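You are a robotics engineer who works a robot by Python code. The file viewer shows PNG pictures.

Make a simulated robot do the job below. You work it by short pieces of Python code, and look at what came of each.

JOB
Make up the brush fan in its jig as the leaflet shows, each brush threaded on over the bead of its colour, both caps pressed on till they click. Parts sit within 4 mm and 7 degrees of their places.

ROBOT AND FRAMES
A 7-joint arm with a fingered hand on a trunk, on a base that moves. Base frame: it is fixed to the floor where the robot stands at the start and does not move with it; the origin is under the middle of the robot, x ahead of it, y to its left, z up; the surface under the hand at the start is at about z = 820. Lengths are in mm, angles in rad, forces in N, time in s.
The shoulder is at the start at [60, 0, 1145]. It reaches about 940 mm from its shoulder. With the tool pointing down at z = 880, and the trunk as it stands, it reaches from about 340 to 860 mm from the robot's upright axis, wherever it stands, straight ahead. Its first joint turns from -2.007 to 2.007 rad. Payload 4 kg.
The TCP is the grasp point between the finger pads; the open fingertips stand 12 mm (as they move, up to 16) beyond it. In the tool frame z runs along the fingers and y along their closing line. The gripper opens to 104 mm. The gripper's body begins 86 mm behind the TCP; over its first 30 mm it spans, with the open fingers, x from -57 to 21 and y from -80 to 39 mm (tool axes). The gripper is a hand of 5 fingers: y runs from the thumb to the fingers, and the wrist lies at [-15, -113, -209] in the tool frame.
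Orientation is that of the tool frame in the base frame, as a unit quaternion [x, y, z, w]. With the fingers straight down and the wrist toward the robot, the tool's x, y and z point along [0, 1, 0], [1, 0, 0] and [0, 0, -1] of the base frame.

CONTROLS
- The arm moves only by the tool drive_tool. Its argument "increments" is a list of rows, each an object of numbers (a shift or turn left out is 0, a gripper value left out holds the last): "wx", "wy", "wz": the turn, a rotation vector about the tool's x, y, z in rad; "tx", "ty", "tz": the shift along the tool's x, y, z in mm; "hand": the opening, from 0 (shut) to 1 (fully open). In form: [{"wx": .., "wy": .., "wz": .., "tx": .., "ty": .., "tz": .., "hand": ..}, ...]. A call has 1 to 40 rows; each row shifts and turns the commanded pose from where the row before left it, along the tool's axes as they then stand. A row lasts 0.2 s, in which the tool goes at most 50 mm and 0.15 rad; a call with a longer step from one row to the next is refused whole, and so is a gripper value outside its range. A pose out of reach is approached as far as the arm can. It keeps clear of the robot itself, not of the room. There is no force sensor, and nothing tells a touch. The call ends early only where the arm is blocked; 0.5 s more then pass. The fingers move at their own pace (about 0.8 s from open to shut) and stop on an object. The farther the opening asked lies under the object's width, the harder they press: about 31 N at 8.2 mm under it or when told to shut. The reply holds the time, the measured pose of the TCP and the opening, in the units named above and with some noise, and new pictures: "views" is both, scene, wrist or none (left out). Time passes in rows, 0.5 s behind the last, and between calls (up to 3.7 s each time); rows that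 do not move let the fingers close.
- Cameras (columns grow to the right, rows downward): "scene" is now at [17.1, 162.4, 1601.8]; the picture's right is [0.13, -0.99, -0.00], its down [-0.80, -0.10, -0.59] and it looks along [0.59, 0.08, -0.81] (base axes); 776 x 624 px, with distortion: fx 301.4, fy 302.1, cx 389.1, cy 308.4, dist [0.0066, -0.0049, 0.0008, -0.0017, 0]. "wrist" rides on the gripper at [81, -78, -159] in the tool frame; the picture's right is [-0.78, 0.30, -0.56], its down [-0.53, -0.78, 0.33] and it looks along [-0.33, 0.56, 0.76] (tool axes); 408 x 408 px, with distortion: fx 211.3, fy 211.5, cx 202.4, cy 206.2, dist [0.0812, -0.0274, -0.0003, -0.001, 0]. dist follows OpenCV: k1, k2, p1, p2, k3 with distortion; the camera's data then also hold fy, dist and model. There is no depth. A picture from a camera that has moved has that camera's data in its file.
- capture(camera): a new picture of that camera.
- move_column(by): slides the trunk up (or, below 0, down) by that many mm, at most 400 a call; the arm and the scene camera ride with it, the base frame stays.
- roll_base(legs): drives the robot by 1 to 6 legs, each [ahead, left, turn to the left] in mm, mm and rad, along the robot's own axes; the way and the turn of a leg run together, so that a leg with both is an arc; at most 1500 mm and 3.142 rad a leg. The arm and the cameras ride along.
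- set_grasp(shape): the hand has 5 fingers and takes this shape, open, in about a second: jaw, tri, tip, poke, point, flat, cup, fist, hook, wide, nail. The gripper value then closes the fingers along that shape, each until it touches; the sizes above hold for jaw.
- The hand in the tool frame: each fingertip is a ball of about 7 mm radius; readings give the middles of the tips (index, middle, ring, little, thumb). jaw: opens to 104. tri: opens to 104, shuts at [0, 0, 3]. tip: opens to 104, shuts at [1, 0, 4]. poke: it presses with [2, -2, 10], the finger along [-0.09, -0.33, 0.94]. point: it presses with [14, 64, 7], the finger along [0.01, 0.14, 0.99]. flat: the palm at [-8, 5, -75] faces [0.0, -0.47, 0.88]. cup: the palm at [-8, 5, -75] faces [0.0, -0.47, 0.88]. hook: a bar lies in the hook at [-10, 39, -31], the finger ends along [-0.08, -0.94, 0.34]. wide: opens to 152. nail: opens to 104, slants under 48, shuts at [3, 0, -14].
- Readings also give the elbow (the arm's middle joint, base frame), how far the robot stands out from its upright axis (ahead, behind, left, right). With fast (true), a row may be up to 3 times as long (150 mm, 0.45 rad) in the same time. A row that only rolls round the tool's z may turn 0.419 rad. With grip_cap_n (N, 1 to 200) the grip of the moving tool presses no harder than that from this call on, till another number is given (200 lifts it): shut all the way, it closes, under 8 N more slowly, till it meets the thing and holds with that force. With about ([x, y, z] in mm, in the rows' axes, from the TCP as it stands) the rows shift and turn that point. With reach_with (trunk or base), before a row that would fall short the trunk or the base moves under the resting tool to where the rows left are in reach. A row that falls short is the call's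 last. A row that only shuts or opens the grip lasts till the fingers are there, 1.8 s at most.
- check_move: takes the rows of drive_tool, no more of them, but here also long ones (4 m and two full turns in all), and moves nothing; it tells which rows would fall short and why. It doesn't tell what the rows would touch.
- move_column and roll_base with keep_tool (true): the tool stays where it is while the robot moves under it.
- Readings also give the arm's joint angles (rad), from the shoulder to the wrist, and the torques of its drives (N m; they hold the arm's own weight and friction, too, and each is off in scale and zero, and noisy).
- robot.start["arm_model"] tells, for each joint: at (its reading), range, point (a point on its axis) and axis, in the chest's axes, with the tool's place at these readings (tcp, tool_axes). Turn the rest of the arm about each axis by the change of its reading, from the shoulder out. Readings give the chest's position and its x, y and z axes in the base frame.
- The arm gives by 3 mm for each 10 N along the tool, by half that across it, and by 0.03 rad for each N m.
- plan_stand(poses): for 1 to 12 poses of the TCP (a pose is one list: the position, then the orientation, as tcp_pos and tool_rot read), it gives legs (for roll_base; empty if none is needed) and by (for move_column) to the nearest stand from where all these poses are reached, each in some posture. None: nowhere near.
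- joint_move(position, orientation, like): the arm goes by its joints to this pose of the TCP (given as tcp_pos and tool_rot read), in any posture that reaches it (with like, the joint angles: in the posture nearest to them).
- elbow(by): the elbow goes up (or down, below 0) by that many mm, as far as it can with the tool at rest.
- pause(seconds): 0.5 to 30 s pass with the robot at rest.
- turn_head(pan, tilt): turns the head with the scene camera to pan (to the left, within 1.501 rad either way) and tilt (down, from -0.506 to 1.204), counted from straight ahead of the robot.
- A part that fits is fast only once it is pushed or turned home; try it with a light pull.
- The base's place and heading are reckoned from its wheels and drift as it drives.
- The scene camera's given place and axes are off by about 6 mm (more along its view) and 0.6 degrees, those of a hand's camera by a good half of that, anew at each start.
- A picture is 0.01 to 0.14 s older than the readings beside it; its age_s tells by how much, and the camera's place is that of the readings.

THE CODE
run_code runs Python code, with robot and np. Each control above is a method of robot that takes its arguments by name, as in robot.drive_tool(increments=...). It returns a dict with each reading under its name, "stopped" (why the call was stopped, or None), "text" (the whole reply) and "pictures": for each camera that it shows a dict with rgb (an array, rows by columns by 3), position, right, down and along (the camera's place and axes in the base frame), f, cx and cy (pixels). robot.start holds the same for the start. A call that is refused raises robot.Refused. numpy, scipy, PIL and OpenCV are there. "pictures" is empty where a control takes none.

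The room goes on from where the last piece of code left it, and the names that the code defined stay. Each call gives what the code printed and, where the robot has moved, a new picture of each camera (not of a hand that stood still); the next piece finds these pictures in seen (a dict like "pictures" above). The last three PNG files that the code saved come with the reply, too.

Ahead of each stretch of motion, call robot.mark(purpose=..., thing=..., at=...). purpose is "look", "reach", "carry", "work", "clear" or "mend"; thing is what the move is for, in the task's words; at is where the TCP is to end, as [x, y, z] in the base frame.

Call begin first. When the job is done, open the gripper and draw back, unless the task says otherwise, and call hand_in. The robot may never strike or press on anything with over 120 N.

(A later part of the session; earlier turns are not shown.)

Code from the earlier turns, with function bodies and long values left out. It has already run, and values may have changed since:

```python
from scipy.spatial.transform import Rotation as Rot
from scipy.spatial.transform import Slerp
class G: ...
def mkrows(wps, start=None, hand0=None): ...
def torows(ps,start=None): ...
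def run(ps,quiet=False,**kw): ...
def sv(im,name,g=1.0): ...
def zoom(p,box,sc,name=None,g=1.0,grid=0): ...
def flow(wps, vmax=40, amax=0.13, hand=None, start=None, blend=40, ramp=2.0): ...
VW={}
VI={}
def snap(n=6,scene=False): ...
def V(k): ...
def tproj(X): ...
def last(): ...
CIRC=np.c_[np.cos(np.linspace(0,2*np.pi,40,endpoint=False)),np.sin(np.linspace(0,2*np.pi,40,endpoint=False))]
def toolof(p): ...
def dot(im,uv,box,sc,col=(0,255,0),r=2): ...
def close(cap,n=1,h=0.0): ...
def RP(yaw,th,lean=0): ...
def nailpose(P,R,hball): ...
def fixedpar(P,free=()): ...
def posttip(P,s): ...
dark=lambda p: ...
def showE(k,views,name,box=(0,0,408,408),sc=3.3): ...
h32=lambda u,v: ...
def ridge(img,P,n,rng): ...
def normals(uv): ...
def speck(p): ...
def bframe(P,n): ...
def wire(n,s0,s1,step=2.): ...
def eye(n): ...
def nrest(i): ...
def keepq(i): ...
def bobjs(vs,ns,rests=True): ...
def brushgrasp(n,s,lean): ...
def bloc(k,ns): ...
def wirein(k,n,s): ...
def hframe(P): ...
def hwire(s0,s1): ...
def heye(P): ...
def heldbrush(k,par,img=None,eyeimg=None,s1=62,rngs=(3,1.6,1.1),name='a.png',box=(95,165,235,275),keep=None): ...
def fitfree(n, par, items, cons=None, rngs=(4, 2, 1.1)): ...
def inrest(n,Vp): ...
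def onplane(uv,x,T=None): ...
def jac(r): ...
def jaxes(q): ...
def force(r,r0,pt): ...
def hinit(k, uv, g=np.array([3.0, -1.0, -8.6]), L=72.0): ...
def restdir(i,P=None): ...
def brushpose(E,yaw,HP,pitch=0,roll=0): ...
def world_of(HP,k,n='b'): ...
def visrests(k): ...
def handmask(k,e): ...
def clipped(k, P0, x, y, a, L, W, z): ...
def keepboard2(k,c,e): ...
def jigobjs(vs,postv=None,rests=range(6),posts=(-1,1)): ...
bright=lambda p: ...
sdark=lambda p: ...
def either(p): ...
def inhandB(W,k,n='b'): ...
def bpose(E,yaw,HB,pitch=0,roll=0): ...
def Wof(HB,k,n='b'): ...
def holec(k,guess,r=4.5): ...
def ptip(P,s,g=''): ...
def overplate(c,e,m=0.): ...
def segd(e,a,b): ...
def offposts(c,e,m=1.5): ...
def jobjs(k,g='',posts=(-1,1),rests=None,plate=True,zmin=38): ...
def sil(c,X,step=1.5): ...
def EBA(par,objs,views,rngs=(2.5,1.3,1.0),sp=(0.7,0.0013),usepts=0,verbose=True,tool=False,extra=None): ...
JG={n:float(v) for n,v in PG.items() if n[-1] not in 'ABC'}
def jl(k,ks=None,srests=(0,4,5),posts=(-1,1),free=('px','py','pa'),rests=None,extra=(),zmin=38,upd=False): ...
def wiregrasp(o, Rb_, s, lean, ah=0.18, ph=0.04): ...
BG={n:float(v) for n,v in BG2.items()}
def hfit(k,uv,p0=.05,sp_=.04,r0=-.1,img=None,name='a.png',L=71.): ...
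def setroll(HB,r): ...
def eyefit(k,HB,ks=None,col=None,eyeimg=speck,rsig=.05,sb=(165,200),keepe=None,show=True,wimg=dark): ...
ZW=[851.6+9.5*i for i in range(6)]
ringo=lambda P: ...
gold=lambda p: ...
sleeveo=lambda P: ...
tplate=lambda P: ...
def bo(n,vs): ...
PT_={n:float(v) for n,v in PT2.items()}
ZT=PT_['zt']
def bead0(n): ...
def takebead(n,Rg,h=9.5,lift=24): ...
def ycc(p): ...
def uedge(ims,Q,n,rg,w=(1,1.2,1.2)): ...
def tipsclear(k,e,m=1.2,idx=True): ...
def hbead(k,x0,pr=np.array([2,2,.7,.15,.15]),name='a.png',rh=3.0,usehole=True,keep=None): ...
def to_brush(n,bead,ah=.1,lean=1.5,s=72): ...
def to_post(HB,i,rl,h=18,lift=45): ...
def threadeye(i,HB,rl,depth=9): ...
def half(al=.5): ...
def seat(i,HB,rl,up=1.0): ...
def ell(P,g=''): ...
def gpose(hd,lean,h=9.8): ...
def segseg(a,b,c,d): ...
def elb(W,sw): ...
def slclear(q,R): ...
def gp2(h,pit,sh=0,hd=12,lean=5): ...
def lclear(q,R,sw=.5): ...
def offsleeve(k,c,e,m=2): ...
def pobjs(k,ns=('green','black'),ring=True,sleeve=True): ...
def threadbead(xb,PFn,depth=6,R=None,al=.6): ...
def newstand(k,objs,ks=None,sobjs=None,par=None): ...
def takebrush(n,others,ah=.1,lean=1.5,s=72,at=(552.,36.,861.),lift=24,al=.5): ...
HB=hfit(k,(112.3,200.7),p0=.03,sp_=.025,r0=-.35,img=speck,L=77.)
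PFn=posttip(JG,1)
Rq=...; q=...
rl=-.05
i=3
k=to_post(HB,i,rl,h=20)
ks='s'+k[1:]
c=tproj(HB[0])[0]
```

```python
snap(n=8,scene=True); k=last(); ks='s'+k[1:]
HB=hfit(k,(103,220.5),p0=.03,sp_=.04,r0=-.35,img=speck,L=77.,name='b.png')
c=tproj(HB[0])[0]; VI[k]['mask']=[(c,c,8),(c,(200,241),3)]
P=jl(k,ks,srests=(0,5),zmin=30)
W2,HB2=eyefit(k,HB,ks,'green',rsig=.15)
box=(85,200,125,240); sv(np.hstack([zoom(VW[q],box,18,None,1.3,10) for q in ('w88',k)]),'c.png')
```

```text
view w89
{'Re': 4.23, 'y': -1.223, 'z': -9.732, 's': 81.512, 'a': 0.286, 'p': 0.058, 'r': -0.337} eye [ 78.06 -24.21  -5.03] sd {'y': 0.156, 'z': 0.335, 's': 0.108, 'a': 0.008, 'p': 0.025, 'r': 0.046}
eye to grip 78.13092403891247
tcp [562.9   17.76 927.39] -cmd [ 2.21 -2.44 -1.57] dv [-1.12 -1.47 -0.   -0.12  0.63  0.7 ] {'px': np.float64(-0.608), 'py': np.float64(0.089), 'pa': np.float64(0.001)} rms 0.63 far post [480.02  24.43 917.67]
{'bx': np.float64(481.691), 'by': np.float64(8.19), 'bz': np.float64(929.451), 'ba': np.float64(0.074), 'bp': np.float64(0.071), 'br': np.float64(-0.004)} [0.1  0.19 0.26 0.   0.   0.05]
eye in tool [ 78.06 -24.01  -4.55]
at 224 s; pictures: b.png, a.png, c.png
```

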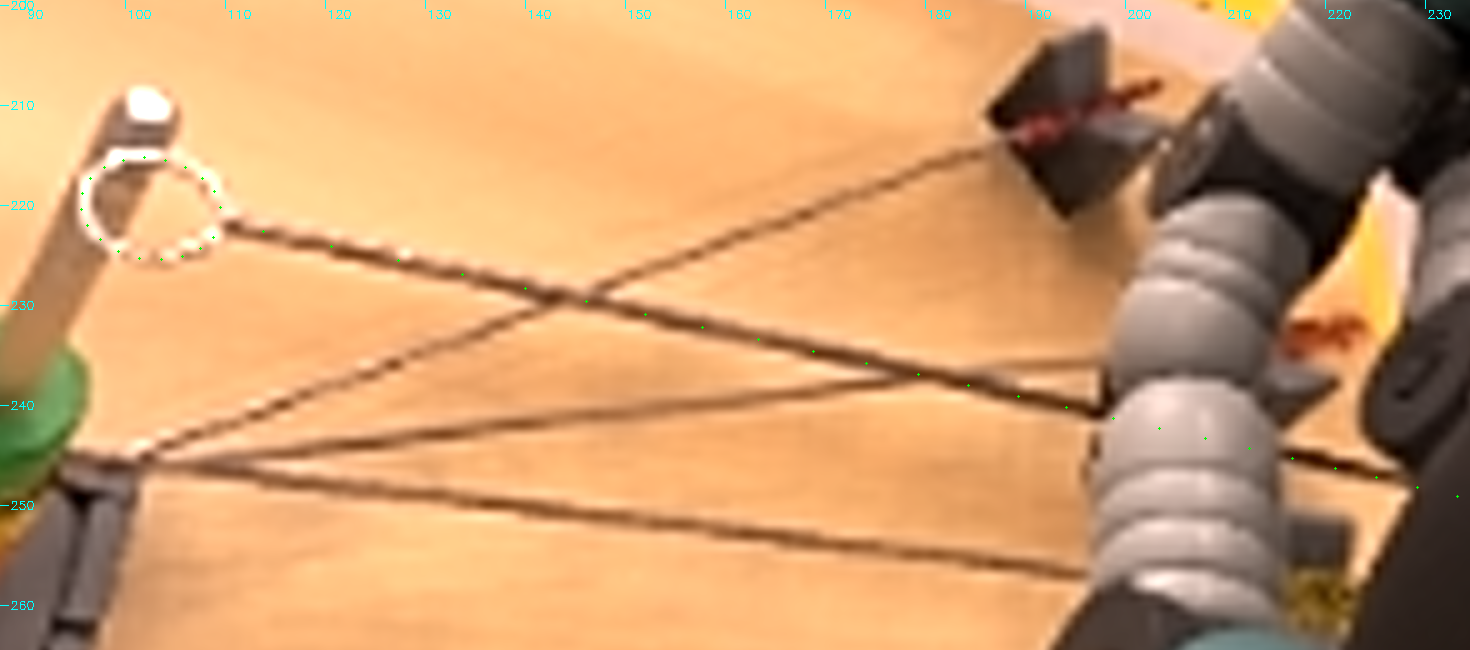

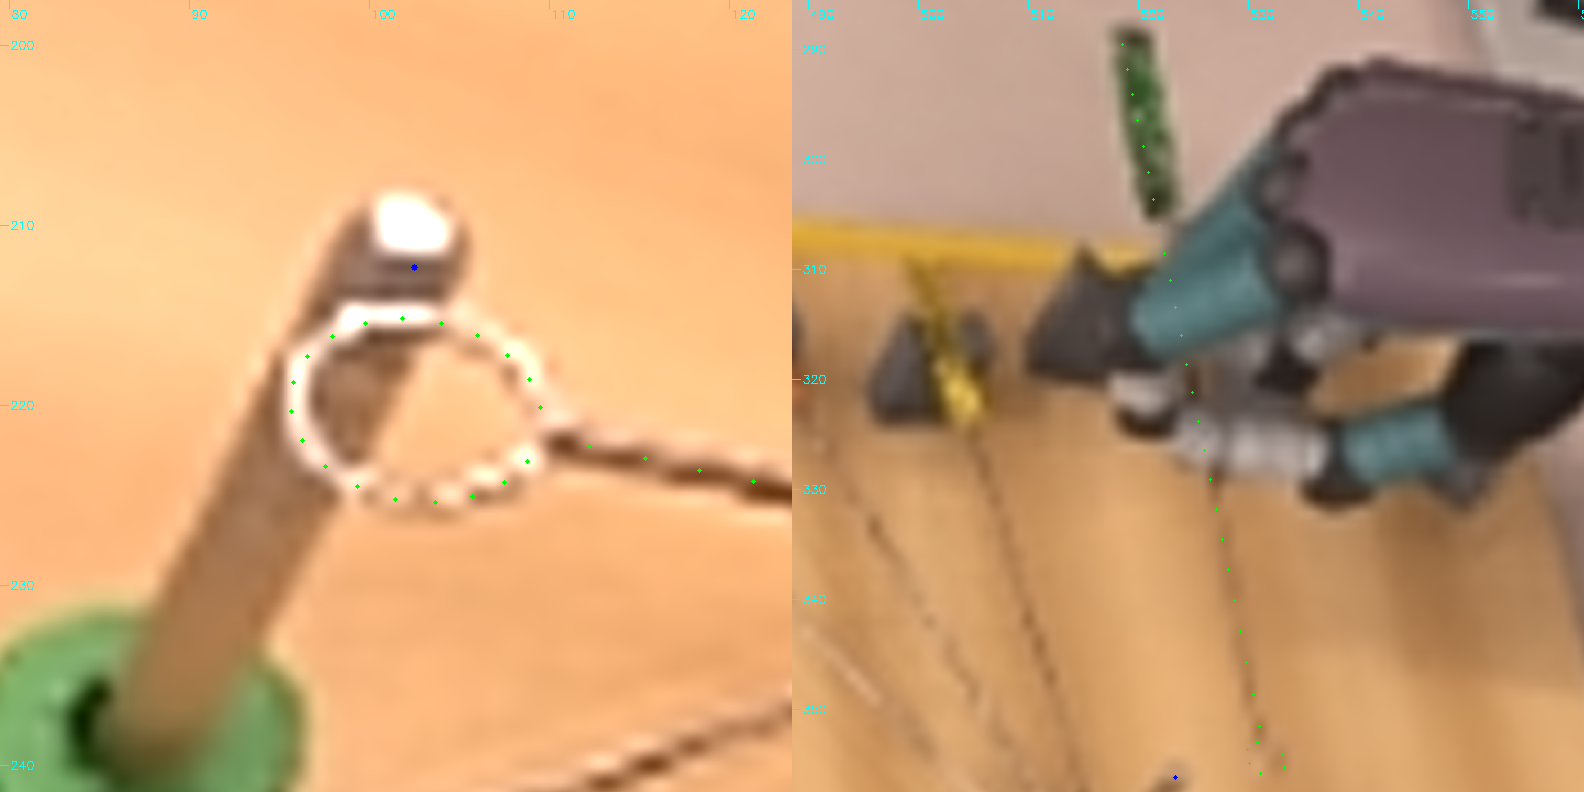

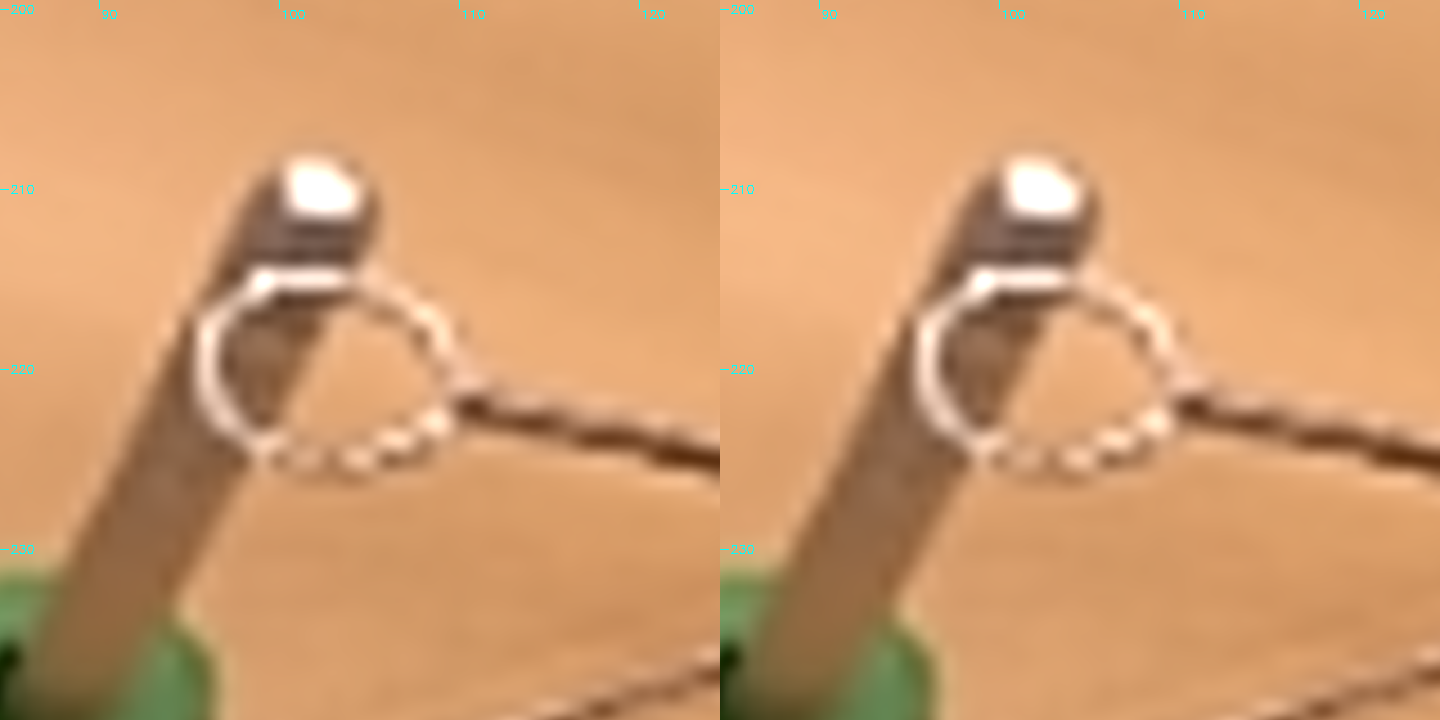

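```python
HB=HB2; JG.update({n:P[n] for n in ('px','py','pa')}); PFn=posttip(JG,1); rl=0.
half(.5); a=bpose(PFn+[0,0,11],restdir(3,PFn),HB,roll=rl); print(a)
run(flow([a],vmax=8,amax=.05,ramp=2))
snap(n=8,scene=True); k=last(); ks='s'+k[1:]; c=tproj(HB[0])[0]; VI[k]['mask']=[(c,c,8),(c,(200,241),3)]
P=jl(k,ks,srests=(0,5),zmin=30)
W2,HB2=eyefit(k,HB,ks,'green',rsig=.08)
```

```text
(array([561.26,  18.88, 920.86]), array([[-0.92,  0.38, -0.01],
       [ 0.36,  0.87,  0.33],
       [ 0.14,  0.3 , -0.94]]))
t 225.5 stop None tcp [562.8, 17.3, 919.2] gap 0.0 q [0.686, 0.955, 0.012, 1.475, 0.881, 1.34, -2.309] tq [0.37, -29.07, 0.86, -3.47, 0.78, 0.78, -0.02]
   meas-cmd [ 1.54 -1.58 -1.66] rot [ 2.16 -2.11  1.71] mrad; chest [72.5, 162.1, 1145.3]
view w90
tcp [561.72  17.56 919.53] -cmd [ 0.47 -1.32 -1.32] dv [-0.94 -1.31  0.43  0.15  0.64  0.29] {'px': np.float64(0.12), 'py': np.float64(0.112), 'pa': np.float64(-0.003)} rms 0.63 far post [480.14  24.47 917.67]
{'bx': np.float64(480.435), 'by': np.float64(23.343), 'bz': np.float64(926.244), 'ba': np.float64(-0.118), 'bp': np.float64(0.024), 'br': np.float64(0.009)} [0.11 0.15 0.22 0.   0.   0.04]
eye in tool [ 78.12 -23.89  -3.56]
at 225 s; pictures: scene, wrist, a.png
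```

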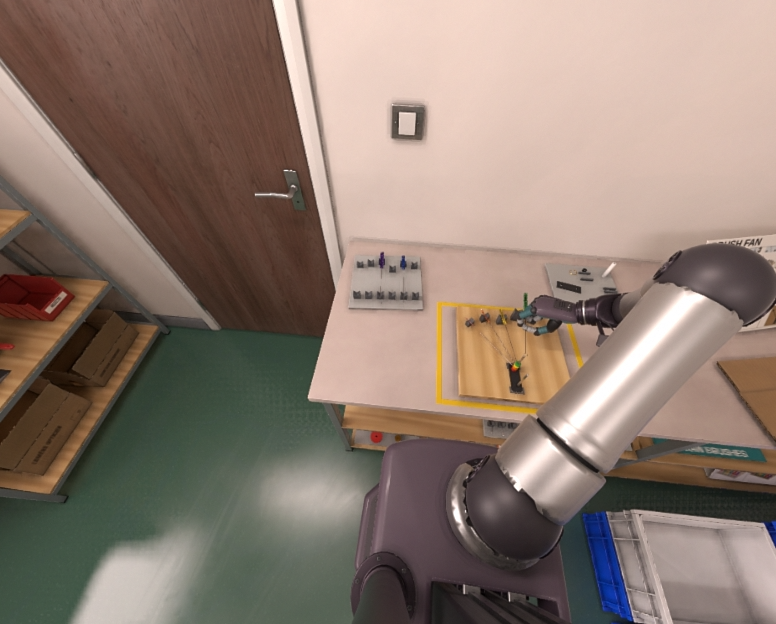

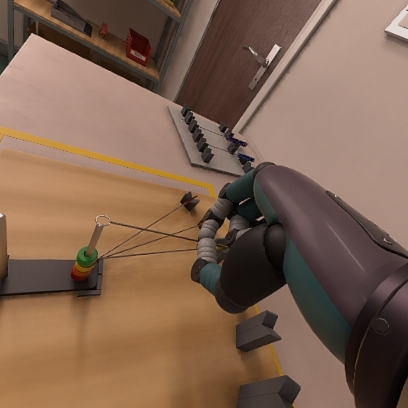

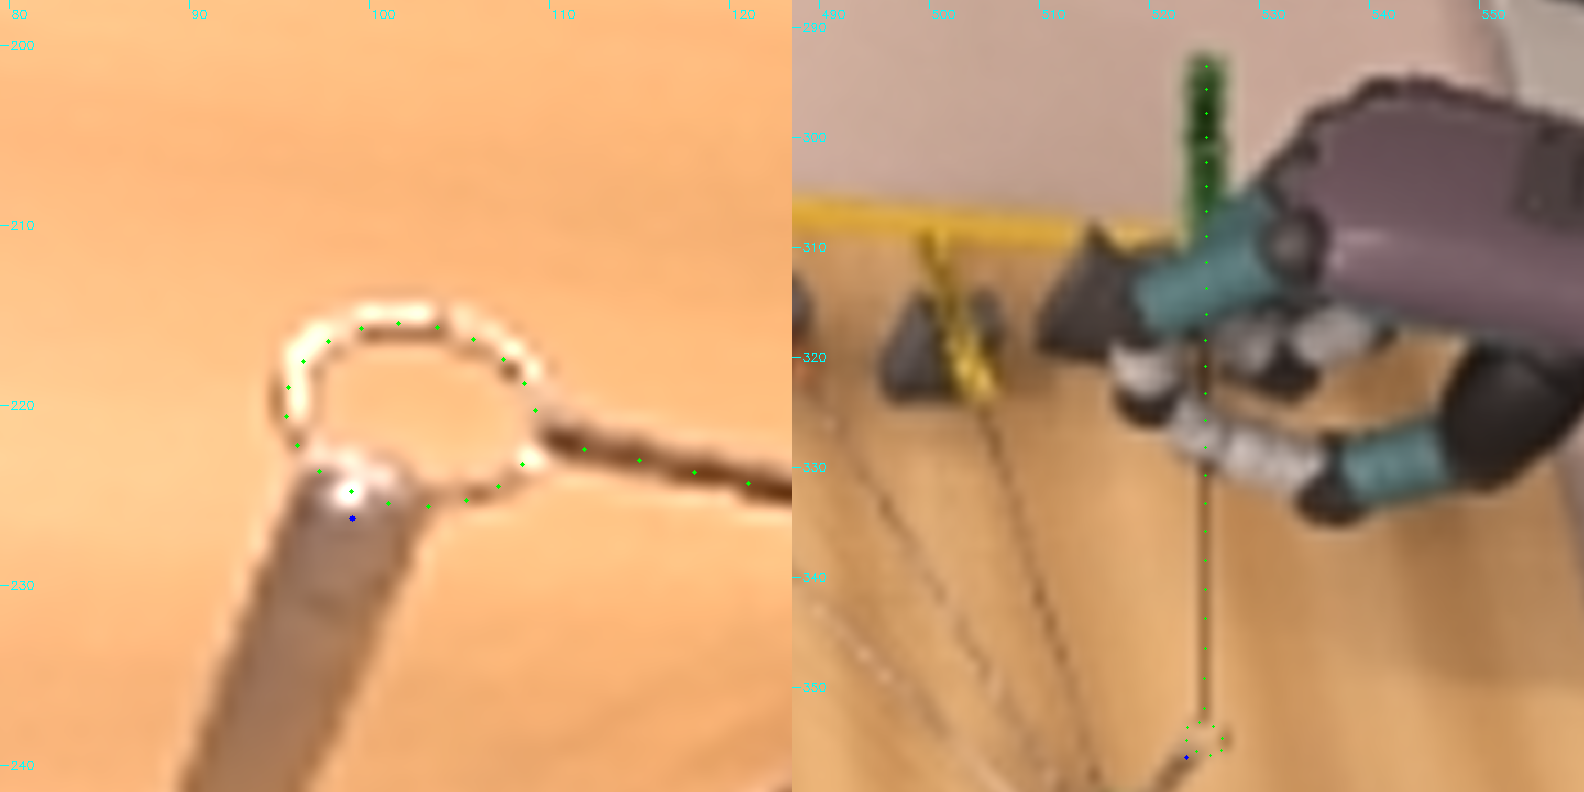

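```python
def threadeye(i,HB,rl,depth=9,al=.8,h0=7):
    half(al); ya_=restdir(i,PFn); a=bpose(PFn+[0,0,h0],ya_,HB,roll=rl); b=bpose(PFn+[0,0,-depth],ya_,HB,roll=rl)
    run(flow([a],vmax=6,ramp=1.5)+mkrows([(b[0],b[1],None,3.3)],start=a))
    snap(n=4,scene=True); k=last(); c=tproj(HB[0])[0]
    box=(int(c[0])-45,int(c[1])-35,int(c[0])+45,int(c[1])+55); im=zoom(VW[k],box,12,None,1.5,10); dot(im,tproj(HB[0]+np.c_[CIRC*4.25,np.zeros(40)][::3]@HB[1].T),box,12,r=1); sv(im,'a.png')
    VI[k]['mask']=[(c,c,10)]; P=jl(k,posts=(-1,)); p,R=toolof(V(k)); print('eye',p+R@HB[0],'post',PFn)
HB=HB2; JG.update({n:P[n] for n in ('px','py','pa')}); PFn=posttip(JG,1)
threadeye(3,HB,0.,h0=5.5)
```

```text
t 227.4 stop None tcp [563.5, 18.9, 899.5] gap 0.0 q [0.675, 1.005, 0.01, 1.447, 0.867, 1.33, -2.299] tq [0.36, -28.54, 1.05, -3.85, 0.73, 0.78, -0.07]
   meas-cmd [ 2.23 -0.17 -0.49] rot [6.14 1.35 2.28] mrad; chest [72.5, 162.0, 1145.3]
view w91
tcp [562.24  18.9  899.56] -cmd [ 0.96 -0.17 -0.44] dv [-0.98 -0.89  0.79  0.44  0.36  0.04] {'px': np.float64(0.225), 'py': np.float64(0.243), 'pa': np.float64(-0.007)} rms 0.48 far post [480.38  24.54 917.67]
eye [481.12  23.97 908.51] post [480.14  24.47 917.67]
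at 227 s; pictures: scene, wrist, a.png
```

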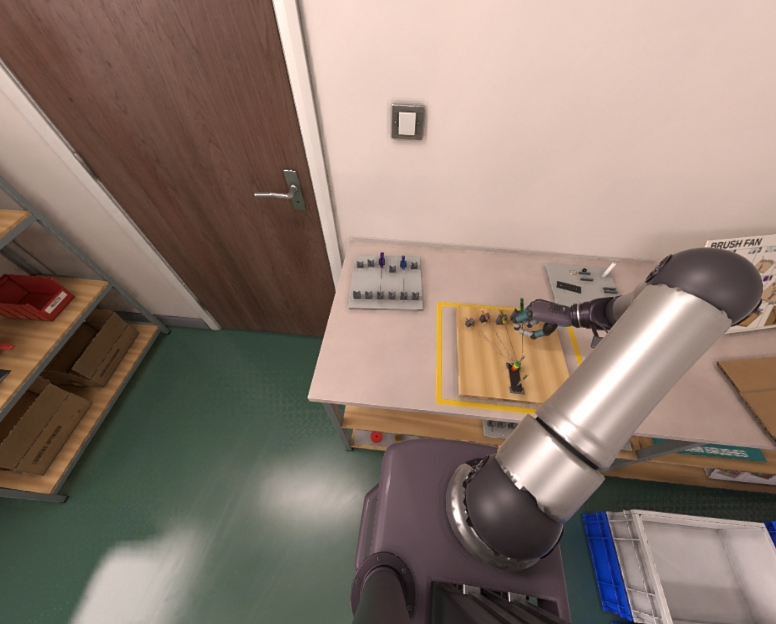

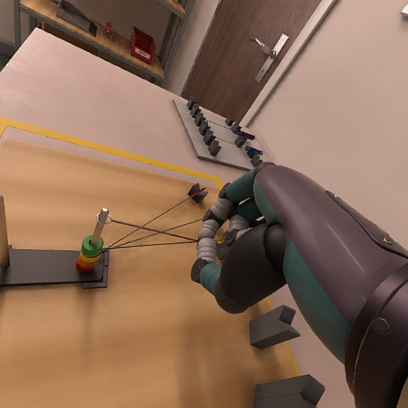

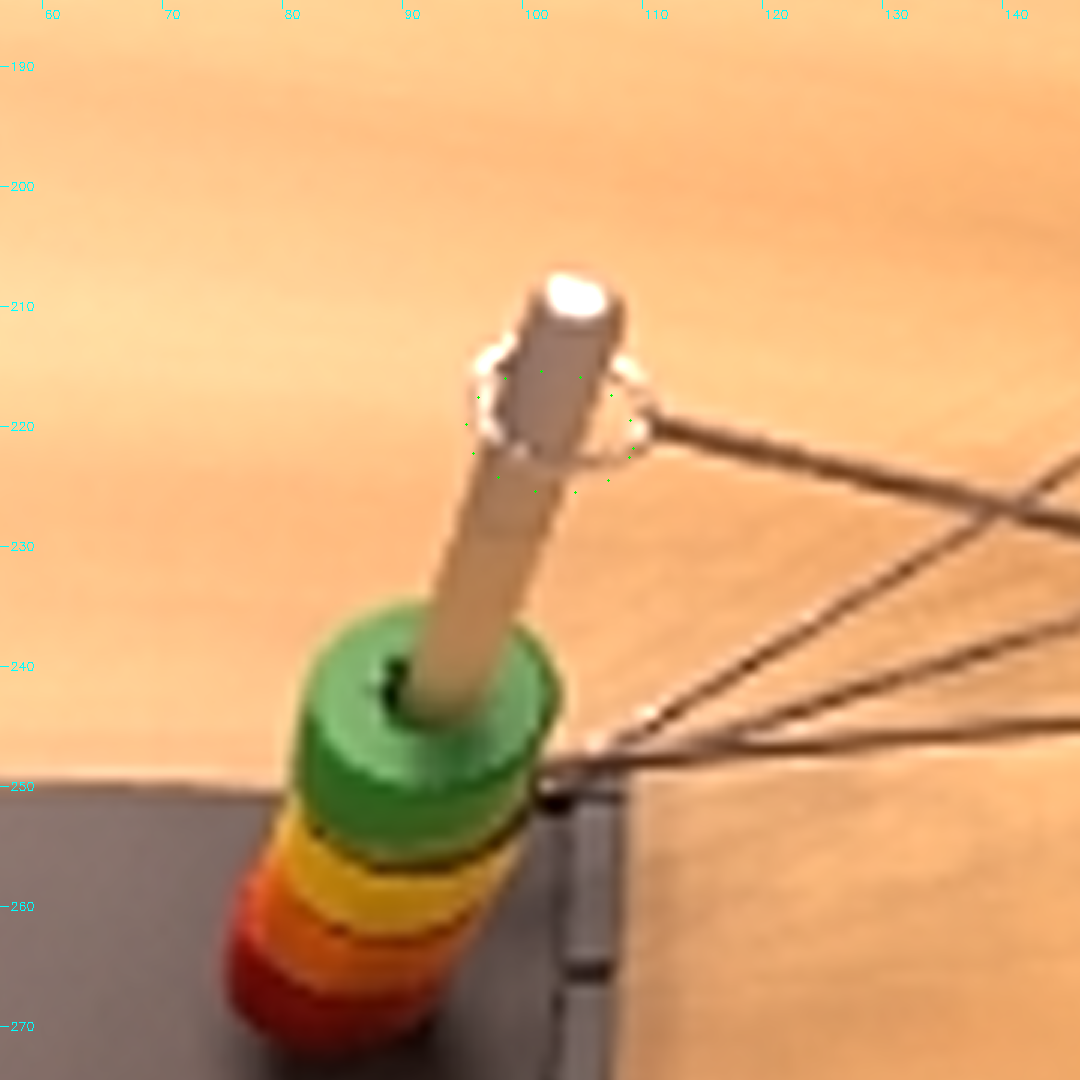

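```python
half(.9); PFn=PFn+[-.3,.2,0]; seat(3,HB,0.)
```

```text
t 229.1 stop None tcp [560.6, 17.8, 872.6] gap 0.0 q [0.67, 1.059, 0.0, 1.438, 0.887, 1.293, -2.339] tq [-0.02, -30.06, 0.86, -3.11, 0.6, 0.83, -0.04]
   meas-cmd [-0.37 -1.39  0.18] rot [-2.38  2.21 -4.43] mrad; chest [72.5, 162.0, 1145.3]
view w92
(array([ 0.74,  0.1 , -0.46]), 7.355329876389093)
tcp [560.69  17.96 872.3 ] -cmd [-0.28 -1.24 -0.12] dv [-1.71 -1.48  0.86  1.27  0.75 -0.61] {'px': np.float64(0.077), 'py': np.float64(-1.066), 'pa': np.float64(0.081)} rms 0.89 far post [480.05  25.43 917.67]
eye [479.64  23.96 881.31]
at 229 s; pictures: scene, wrist, a.png, b.png
```

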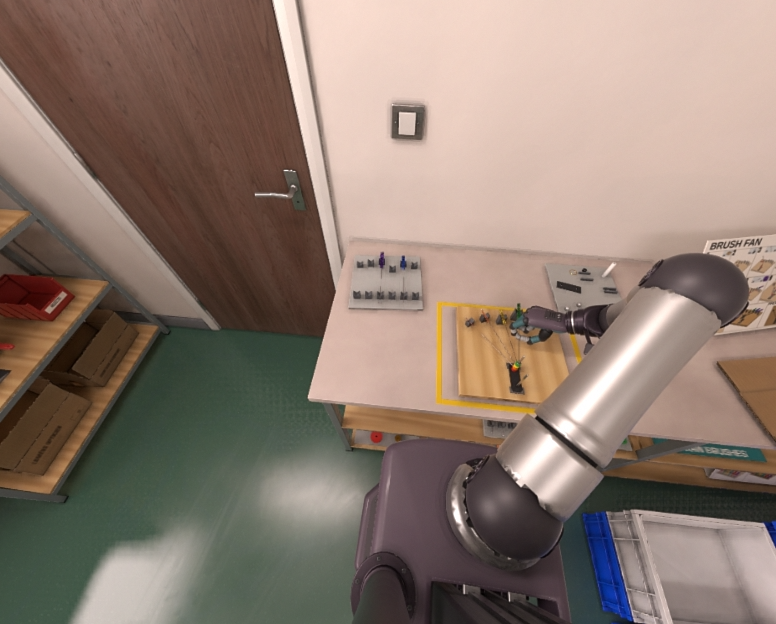

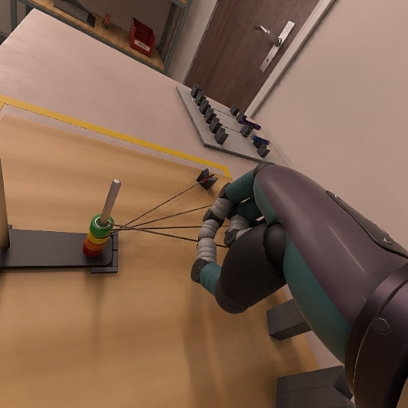

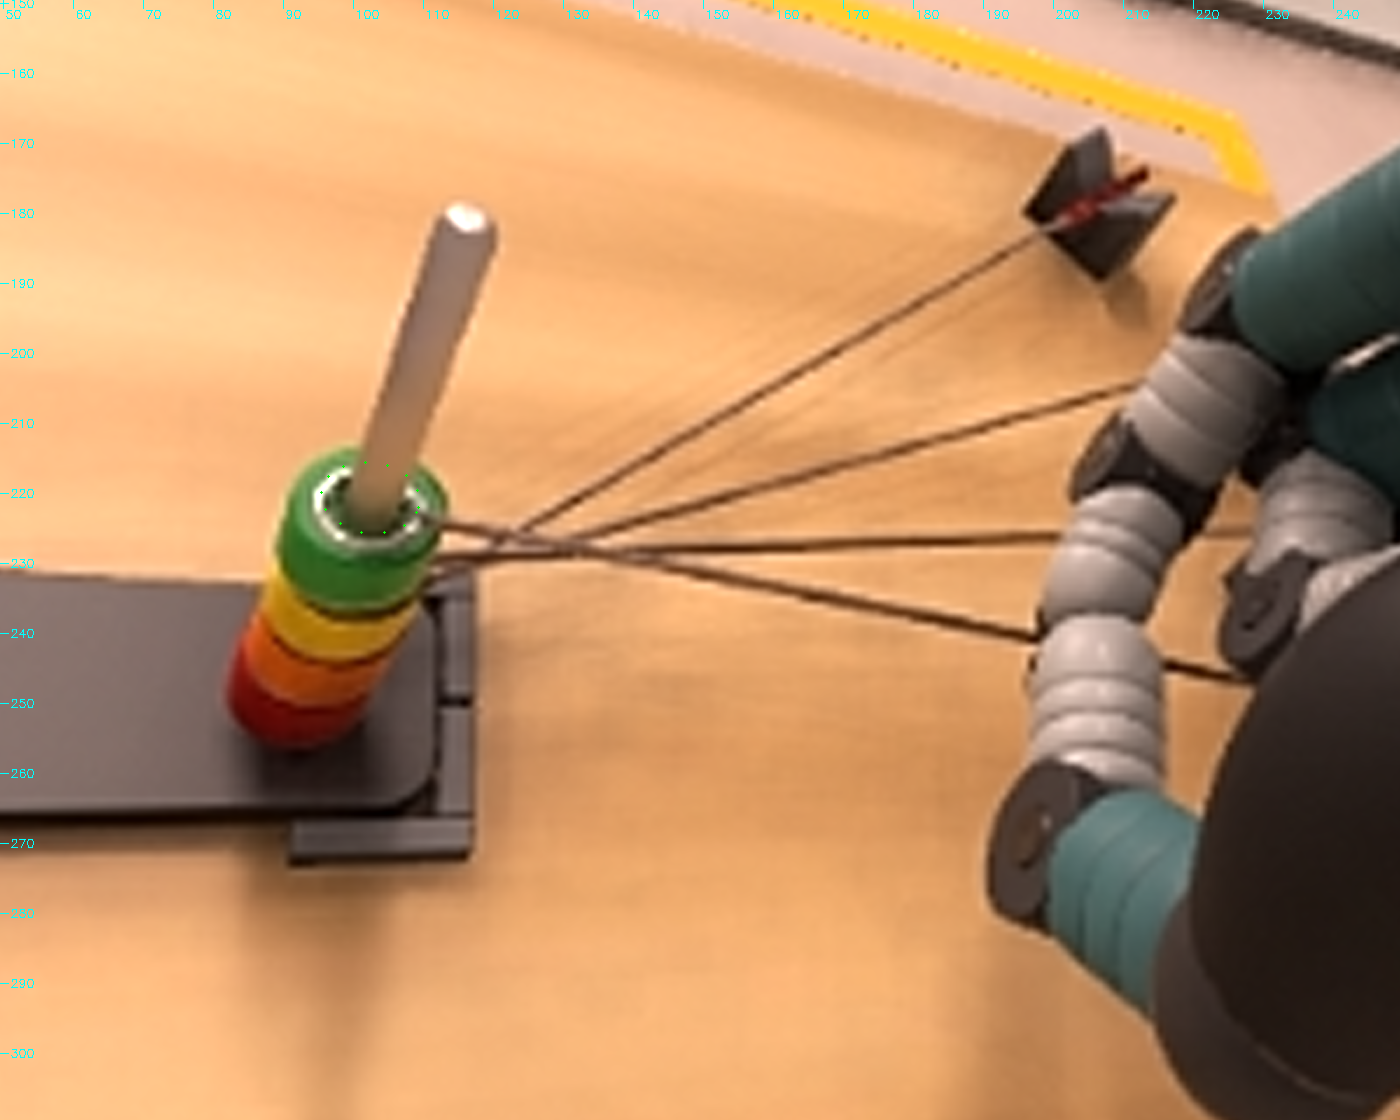

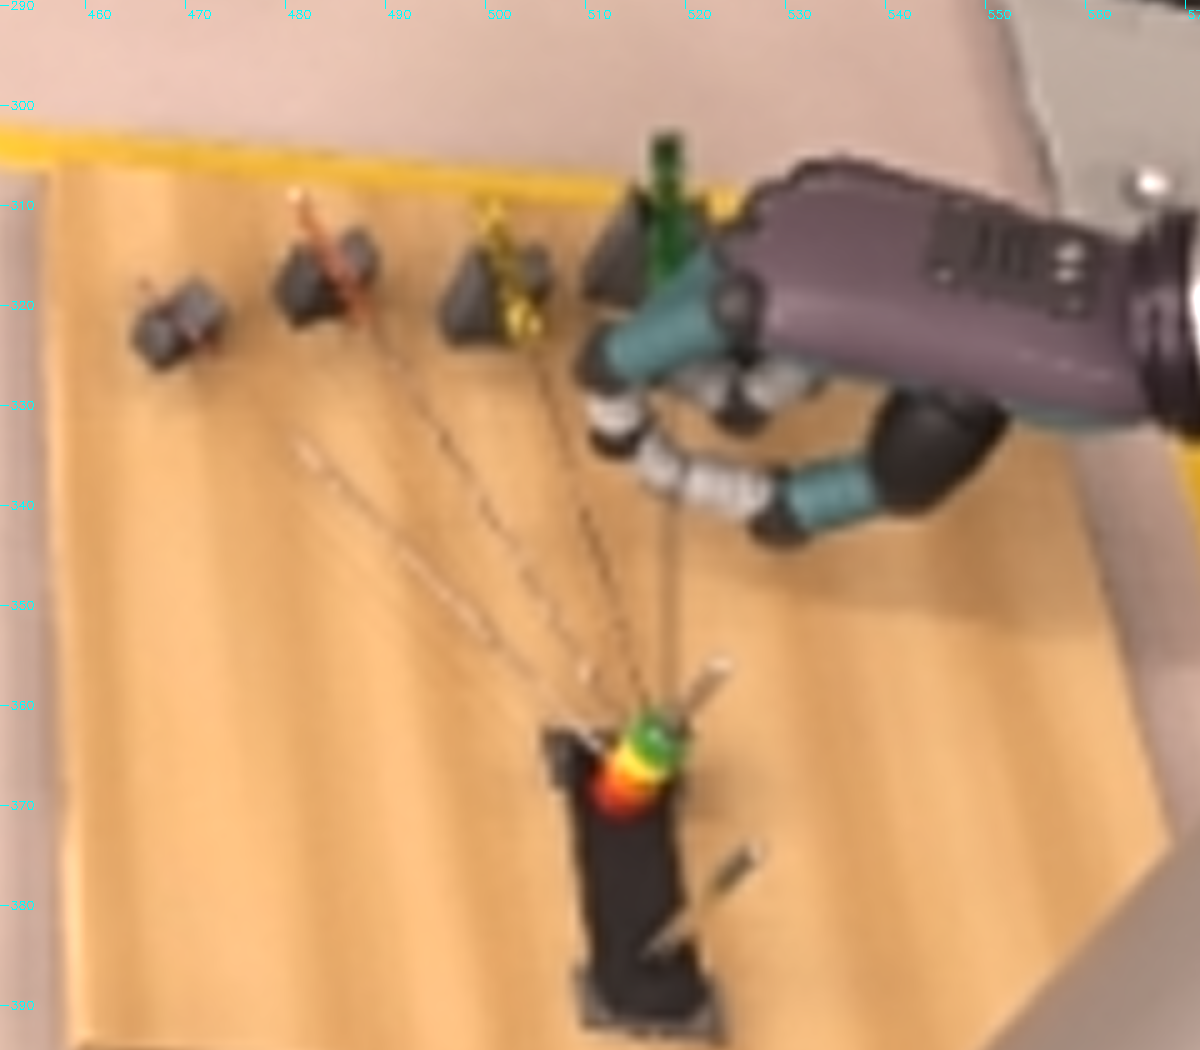

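```python
def to_bead(n,brush,hd,lean=2,pitch=0):
    Rg=RP(np.radians(hd),np.radians(pitch),np.radians(lean)); qg=nailpose(bead0(n),Rg,ZT+9.5)
    t=robot.check_move(increments=torows([(qg+[0,0,60],Rg,.24),(qg-[0,0,2],Rg,.24)]))['text']; print(qg,t[:80]); assert t.startswith('every')
    p0=G.cp.copy(); R0_=G.cR.copy(); Rm=Slerp([0,1],Rot.from_matrix([R0_,Rg]))
    robot.mark(purpose='clear',thing=brush+' brush',at=[float(v) for v in p0+[0,0,40]])
    run([(p0-[0,0,.8],R0_,0),(p0-[0,0,.8],R0_,.2)],quiet=True)
    robot.mark(purpose='reach',thing=n+' bead',at=[float(v) for v in qg])
    z=max(945,p0[2]+50)
    run(flow([(np.r_[p0[:2],p0[2]+42],R0_,.2),(np.r_[p0[:2]+[25,-55],z],Rm(.2).as_matrix(),.24),(qg+[-25,45,105],Rm(.85).as_matrix(),.24),(qg+[0,0,50],Rg,.24),(qg+[0,0,16],Rg,.24)],vmax=40,blend=22,ramp=2.5))
    snap(n=6,scene=True); return last(),Rg
k,Rg=to_bead('blue','green',-10)
P=EBA(fixedpar(PT_),[(tplate,dark,[k],None),bo('blue',[k])],[k],rngs=(4,2,1.2),sp=(1.2,.0015)); print(G.cp)
showE(k,[k],'a.png'); zoom(VW['s'+k[1:]],(455,290,575,400),9,'b.png',1.2,10)
```

```text
[ 723.96 -261.75  824.71] every row is in reach
fingertips at the last pose, as now bent (base frame): [[7
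t 234.4 stop None tcp [725.6, -262.4, 842.9] gap 24.0 q [0.611, 1.311, -0.291, 0.857, 1.129, 0.597, -1.265] tq [0.43, -36.35, -0.67, -5.65, 0.58, -0.33, -0.02]
   meas-cmd [ 1.64 -0.65  2.19] rot [-2.96 -4.6  -4.01] mrad; chest [72.9, 161.6, 1145.7]
view w93
{} rms 0.37747618433433905
w93 dv [ 0.75 -1.07 -0.21 -0.1  -0.68 -0.25] [ 726.15 -262.65  843.19]
[ 723.96 -261.75  840.71]
at 234 s; pictures: scene, wrist, a.png, b.png
```

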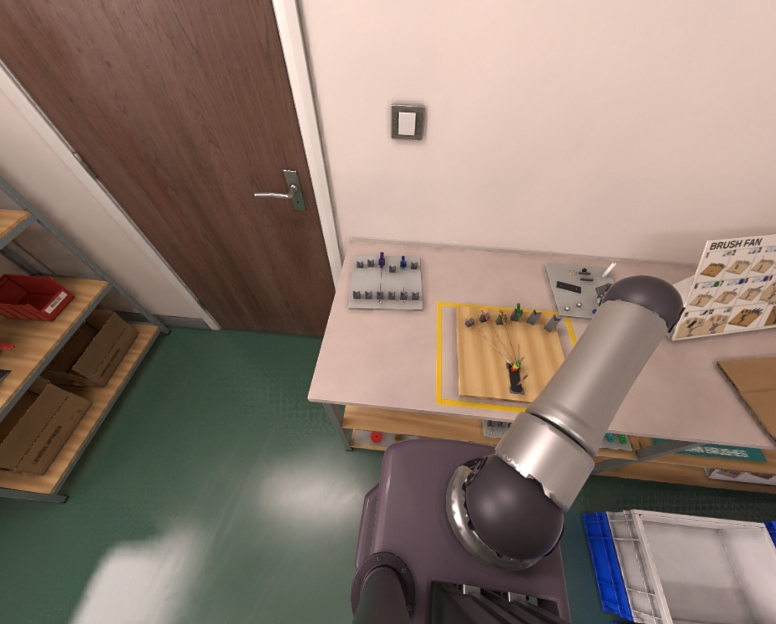

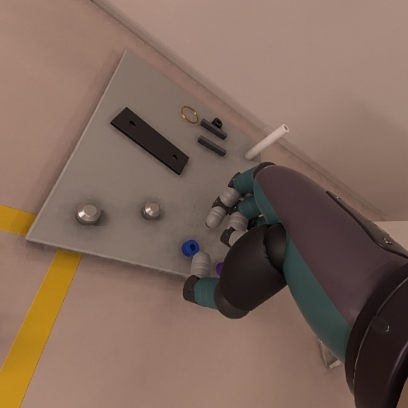

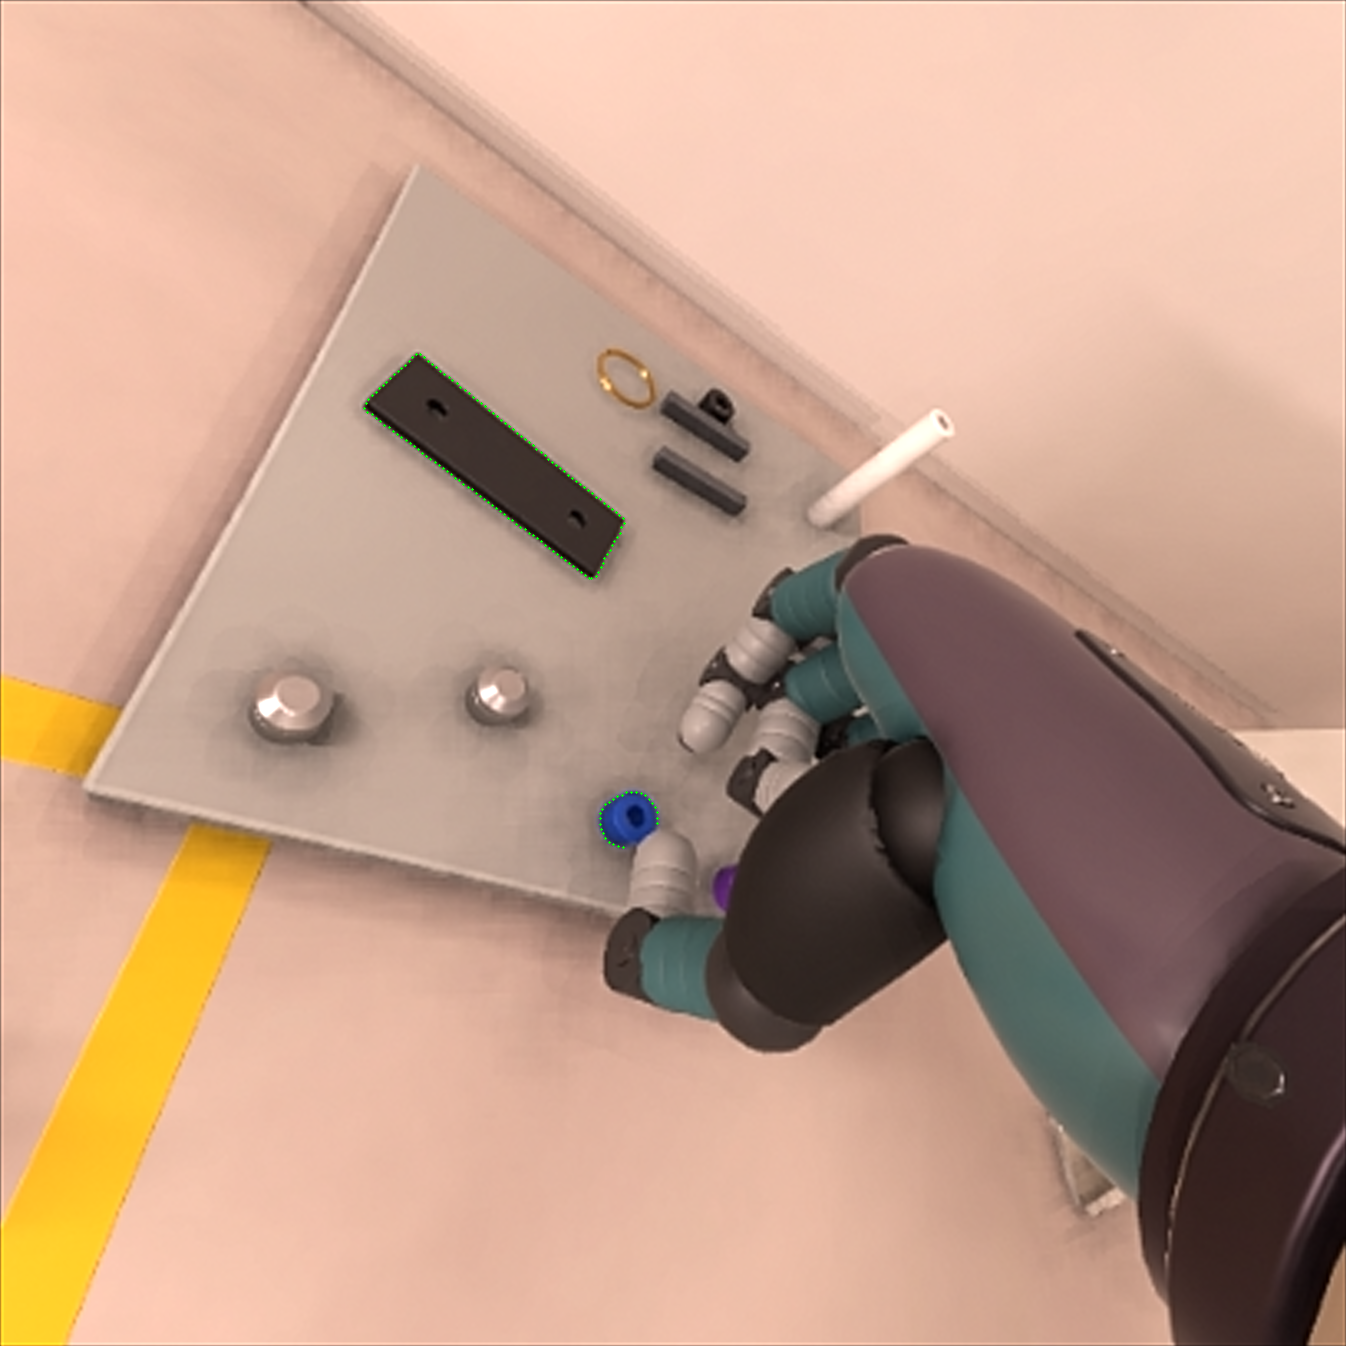

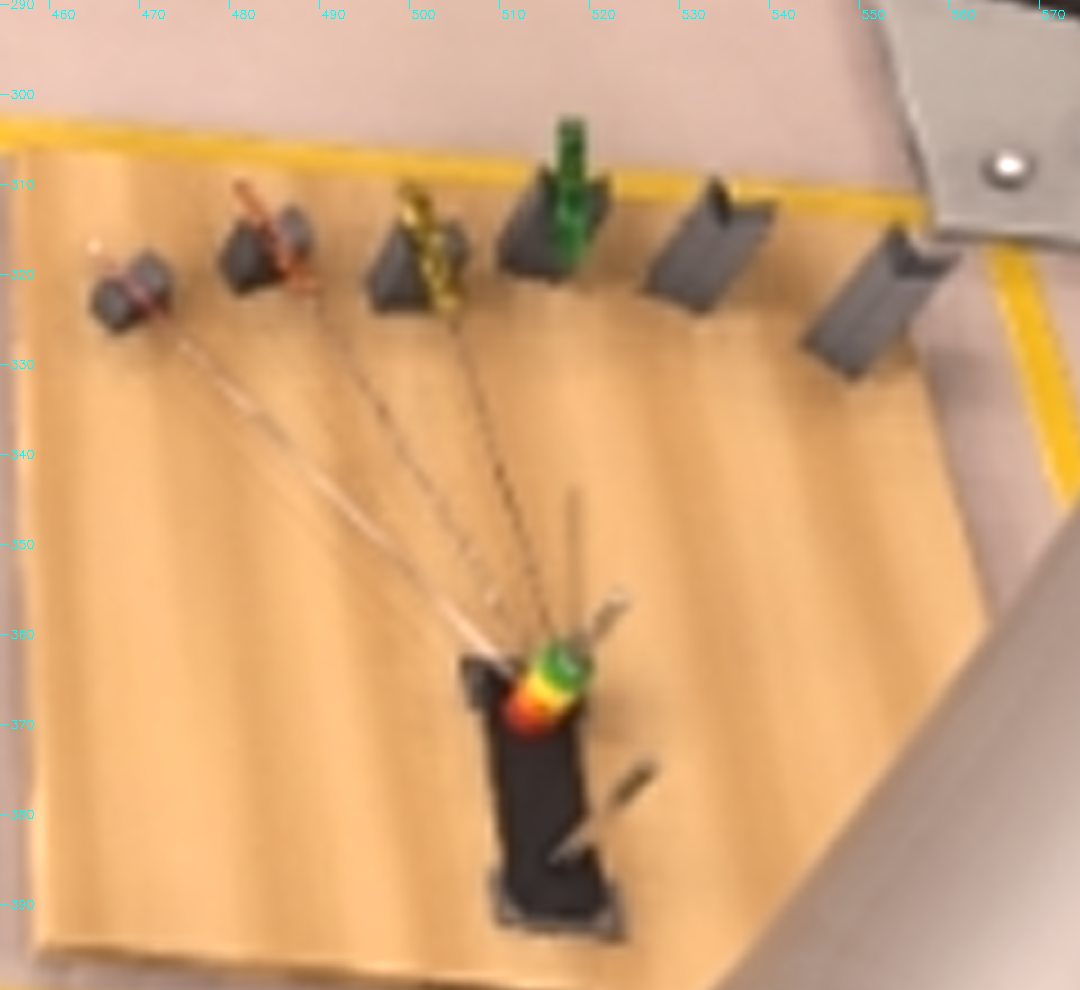

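```python
k=takebead('blue',Rg,9.3); xb=hbead(k,[4.8,-2.3,-6.4,0,.04])
P=EBA(fixedpar(PT_),[(tplate,dark,[k],None)],[k],rngs=(4,2,1.2),sp=(1.2,.0015)); print(G.cp)
```

```text
t 235.7 stop None tcp [721.9, -263.8, 823.3] gap 24.0 q [0.613, 1.342, -0.3, 0.853, 1.178, 0.586, -1.311] tq [0.43, -35.86, -0.72, -5.91, 0.58, -0.29, -0.04]
   meas-cmd [-2.06 -2.05 -1.21] rot [-2.96 -4.6  -4.01] mrad; chest [73.1, 161.7, 1144.3]
(array([-0.09,  0.  ,  0.23]), 0.9730474519136011) [[1.6, 20.4, -13.1], [2.2, -20.4, -15.0]]
t 237.1 stop None tcp [721.8, -263.9, 823.6] gap 5.6 q [0.613, 1.342, -0.3, 0.853, 1.178, 0.586, -1.311] tq [-0.18, -35.62, -1.02, -5.49, 0.4, -0.12, 0.07]
   meas-cmd [-2.16 -2.15 -0.91] rot [-2.96 -4.6  -4.01] mrad; chest [73.0, 161.7, 1144.3]
[[4.1, 8.9, -11.9], [-8.2, -3.7, -52.1], [-24.0, -6.6, -59.6], [-36.4, -8.1, -66.3], [3.0, -13.6, -14.8]]
t 238.8 stop None tcp [721.0, -264.3, 847.4] gap 5.1 q [0.602, 1.299, -0.321, 0.867, 1.145, 0.621, -1.271] tq [-0.24, -35.74, -1.2, -5.86, 0.45, -0.18, 0.08]
   meas-cmd [-2.96 -2.55 -1.11] rot [-2.39  3.89  5.97] mrad; chest [73.1, 161.7, 1144.3]
[[4.1, 8.9, -11.9], [3.0, -13.6, -14.8]]
view w94
w94 bead in hand [ 5.8  -1.06 -6.65] pitch,lean deg [-1.54  4.83] sd [0.34 0.4  0.71 1.73 2.56]
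{} rms 0.2405480296895208
w94 dv [-0.96 -0.28  0.93  0.25 -0.25  0.01] [ 721.08 -263.57  848.02]
[ 723.96 -261.75  848.51]
at 239 s; pictures: scene, wrist, b.png, a.png
```

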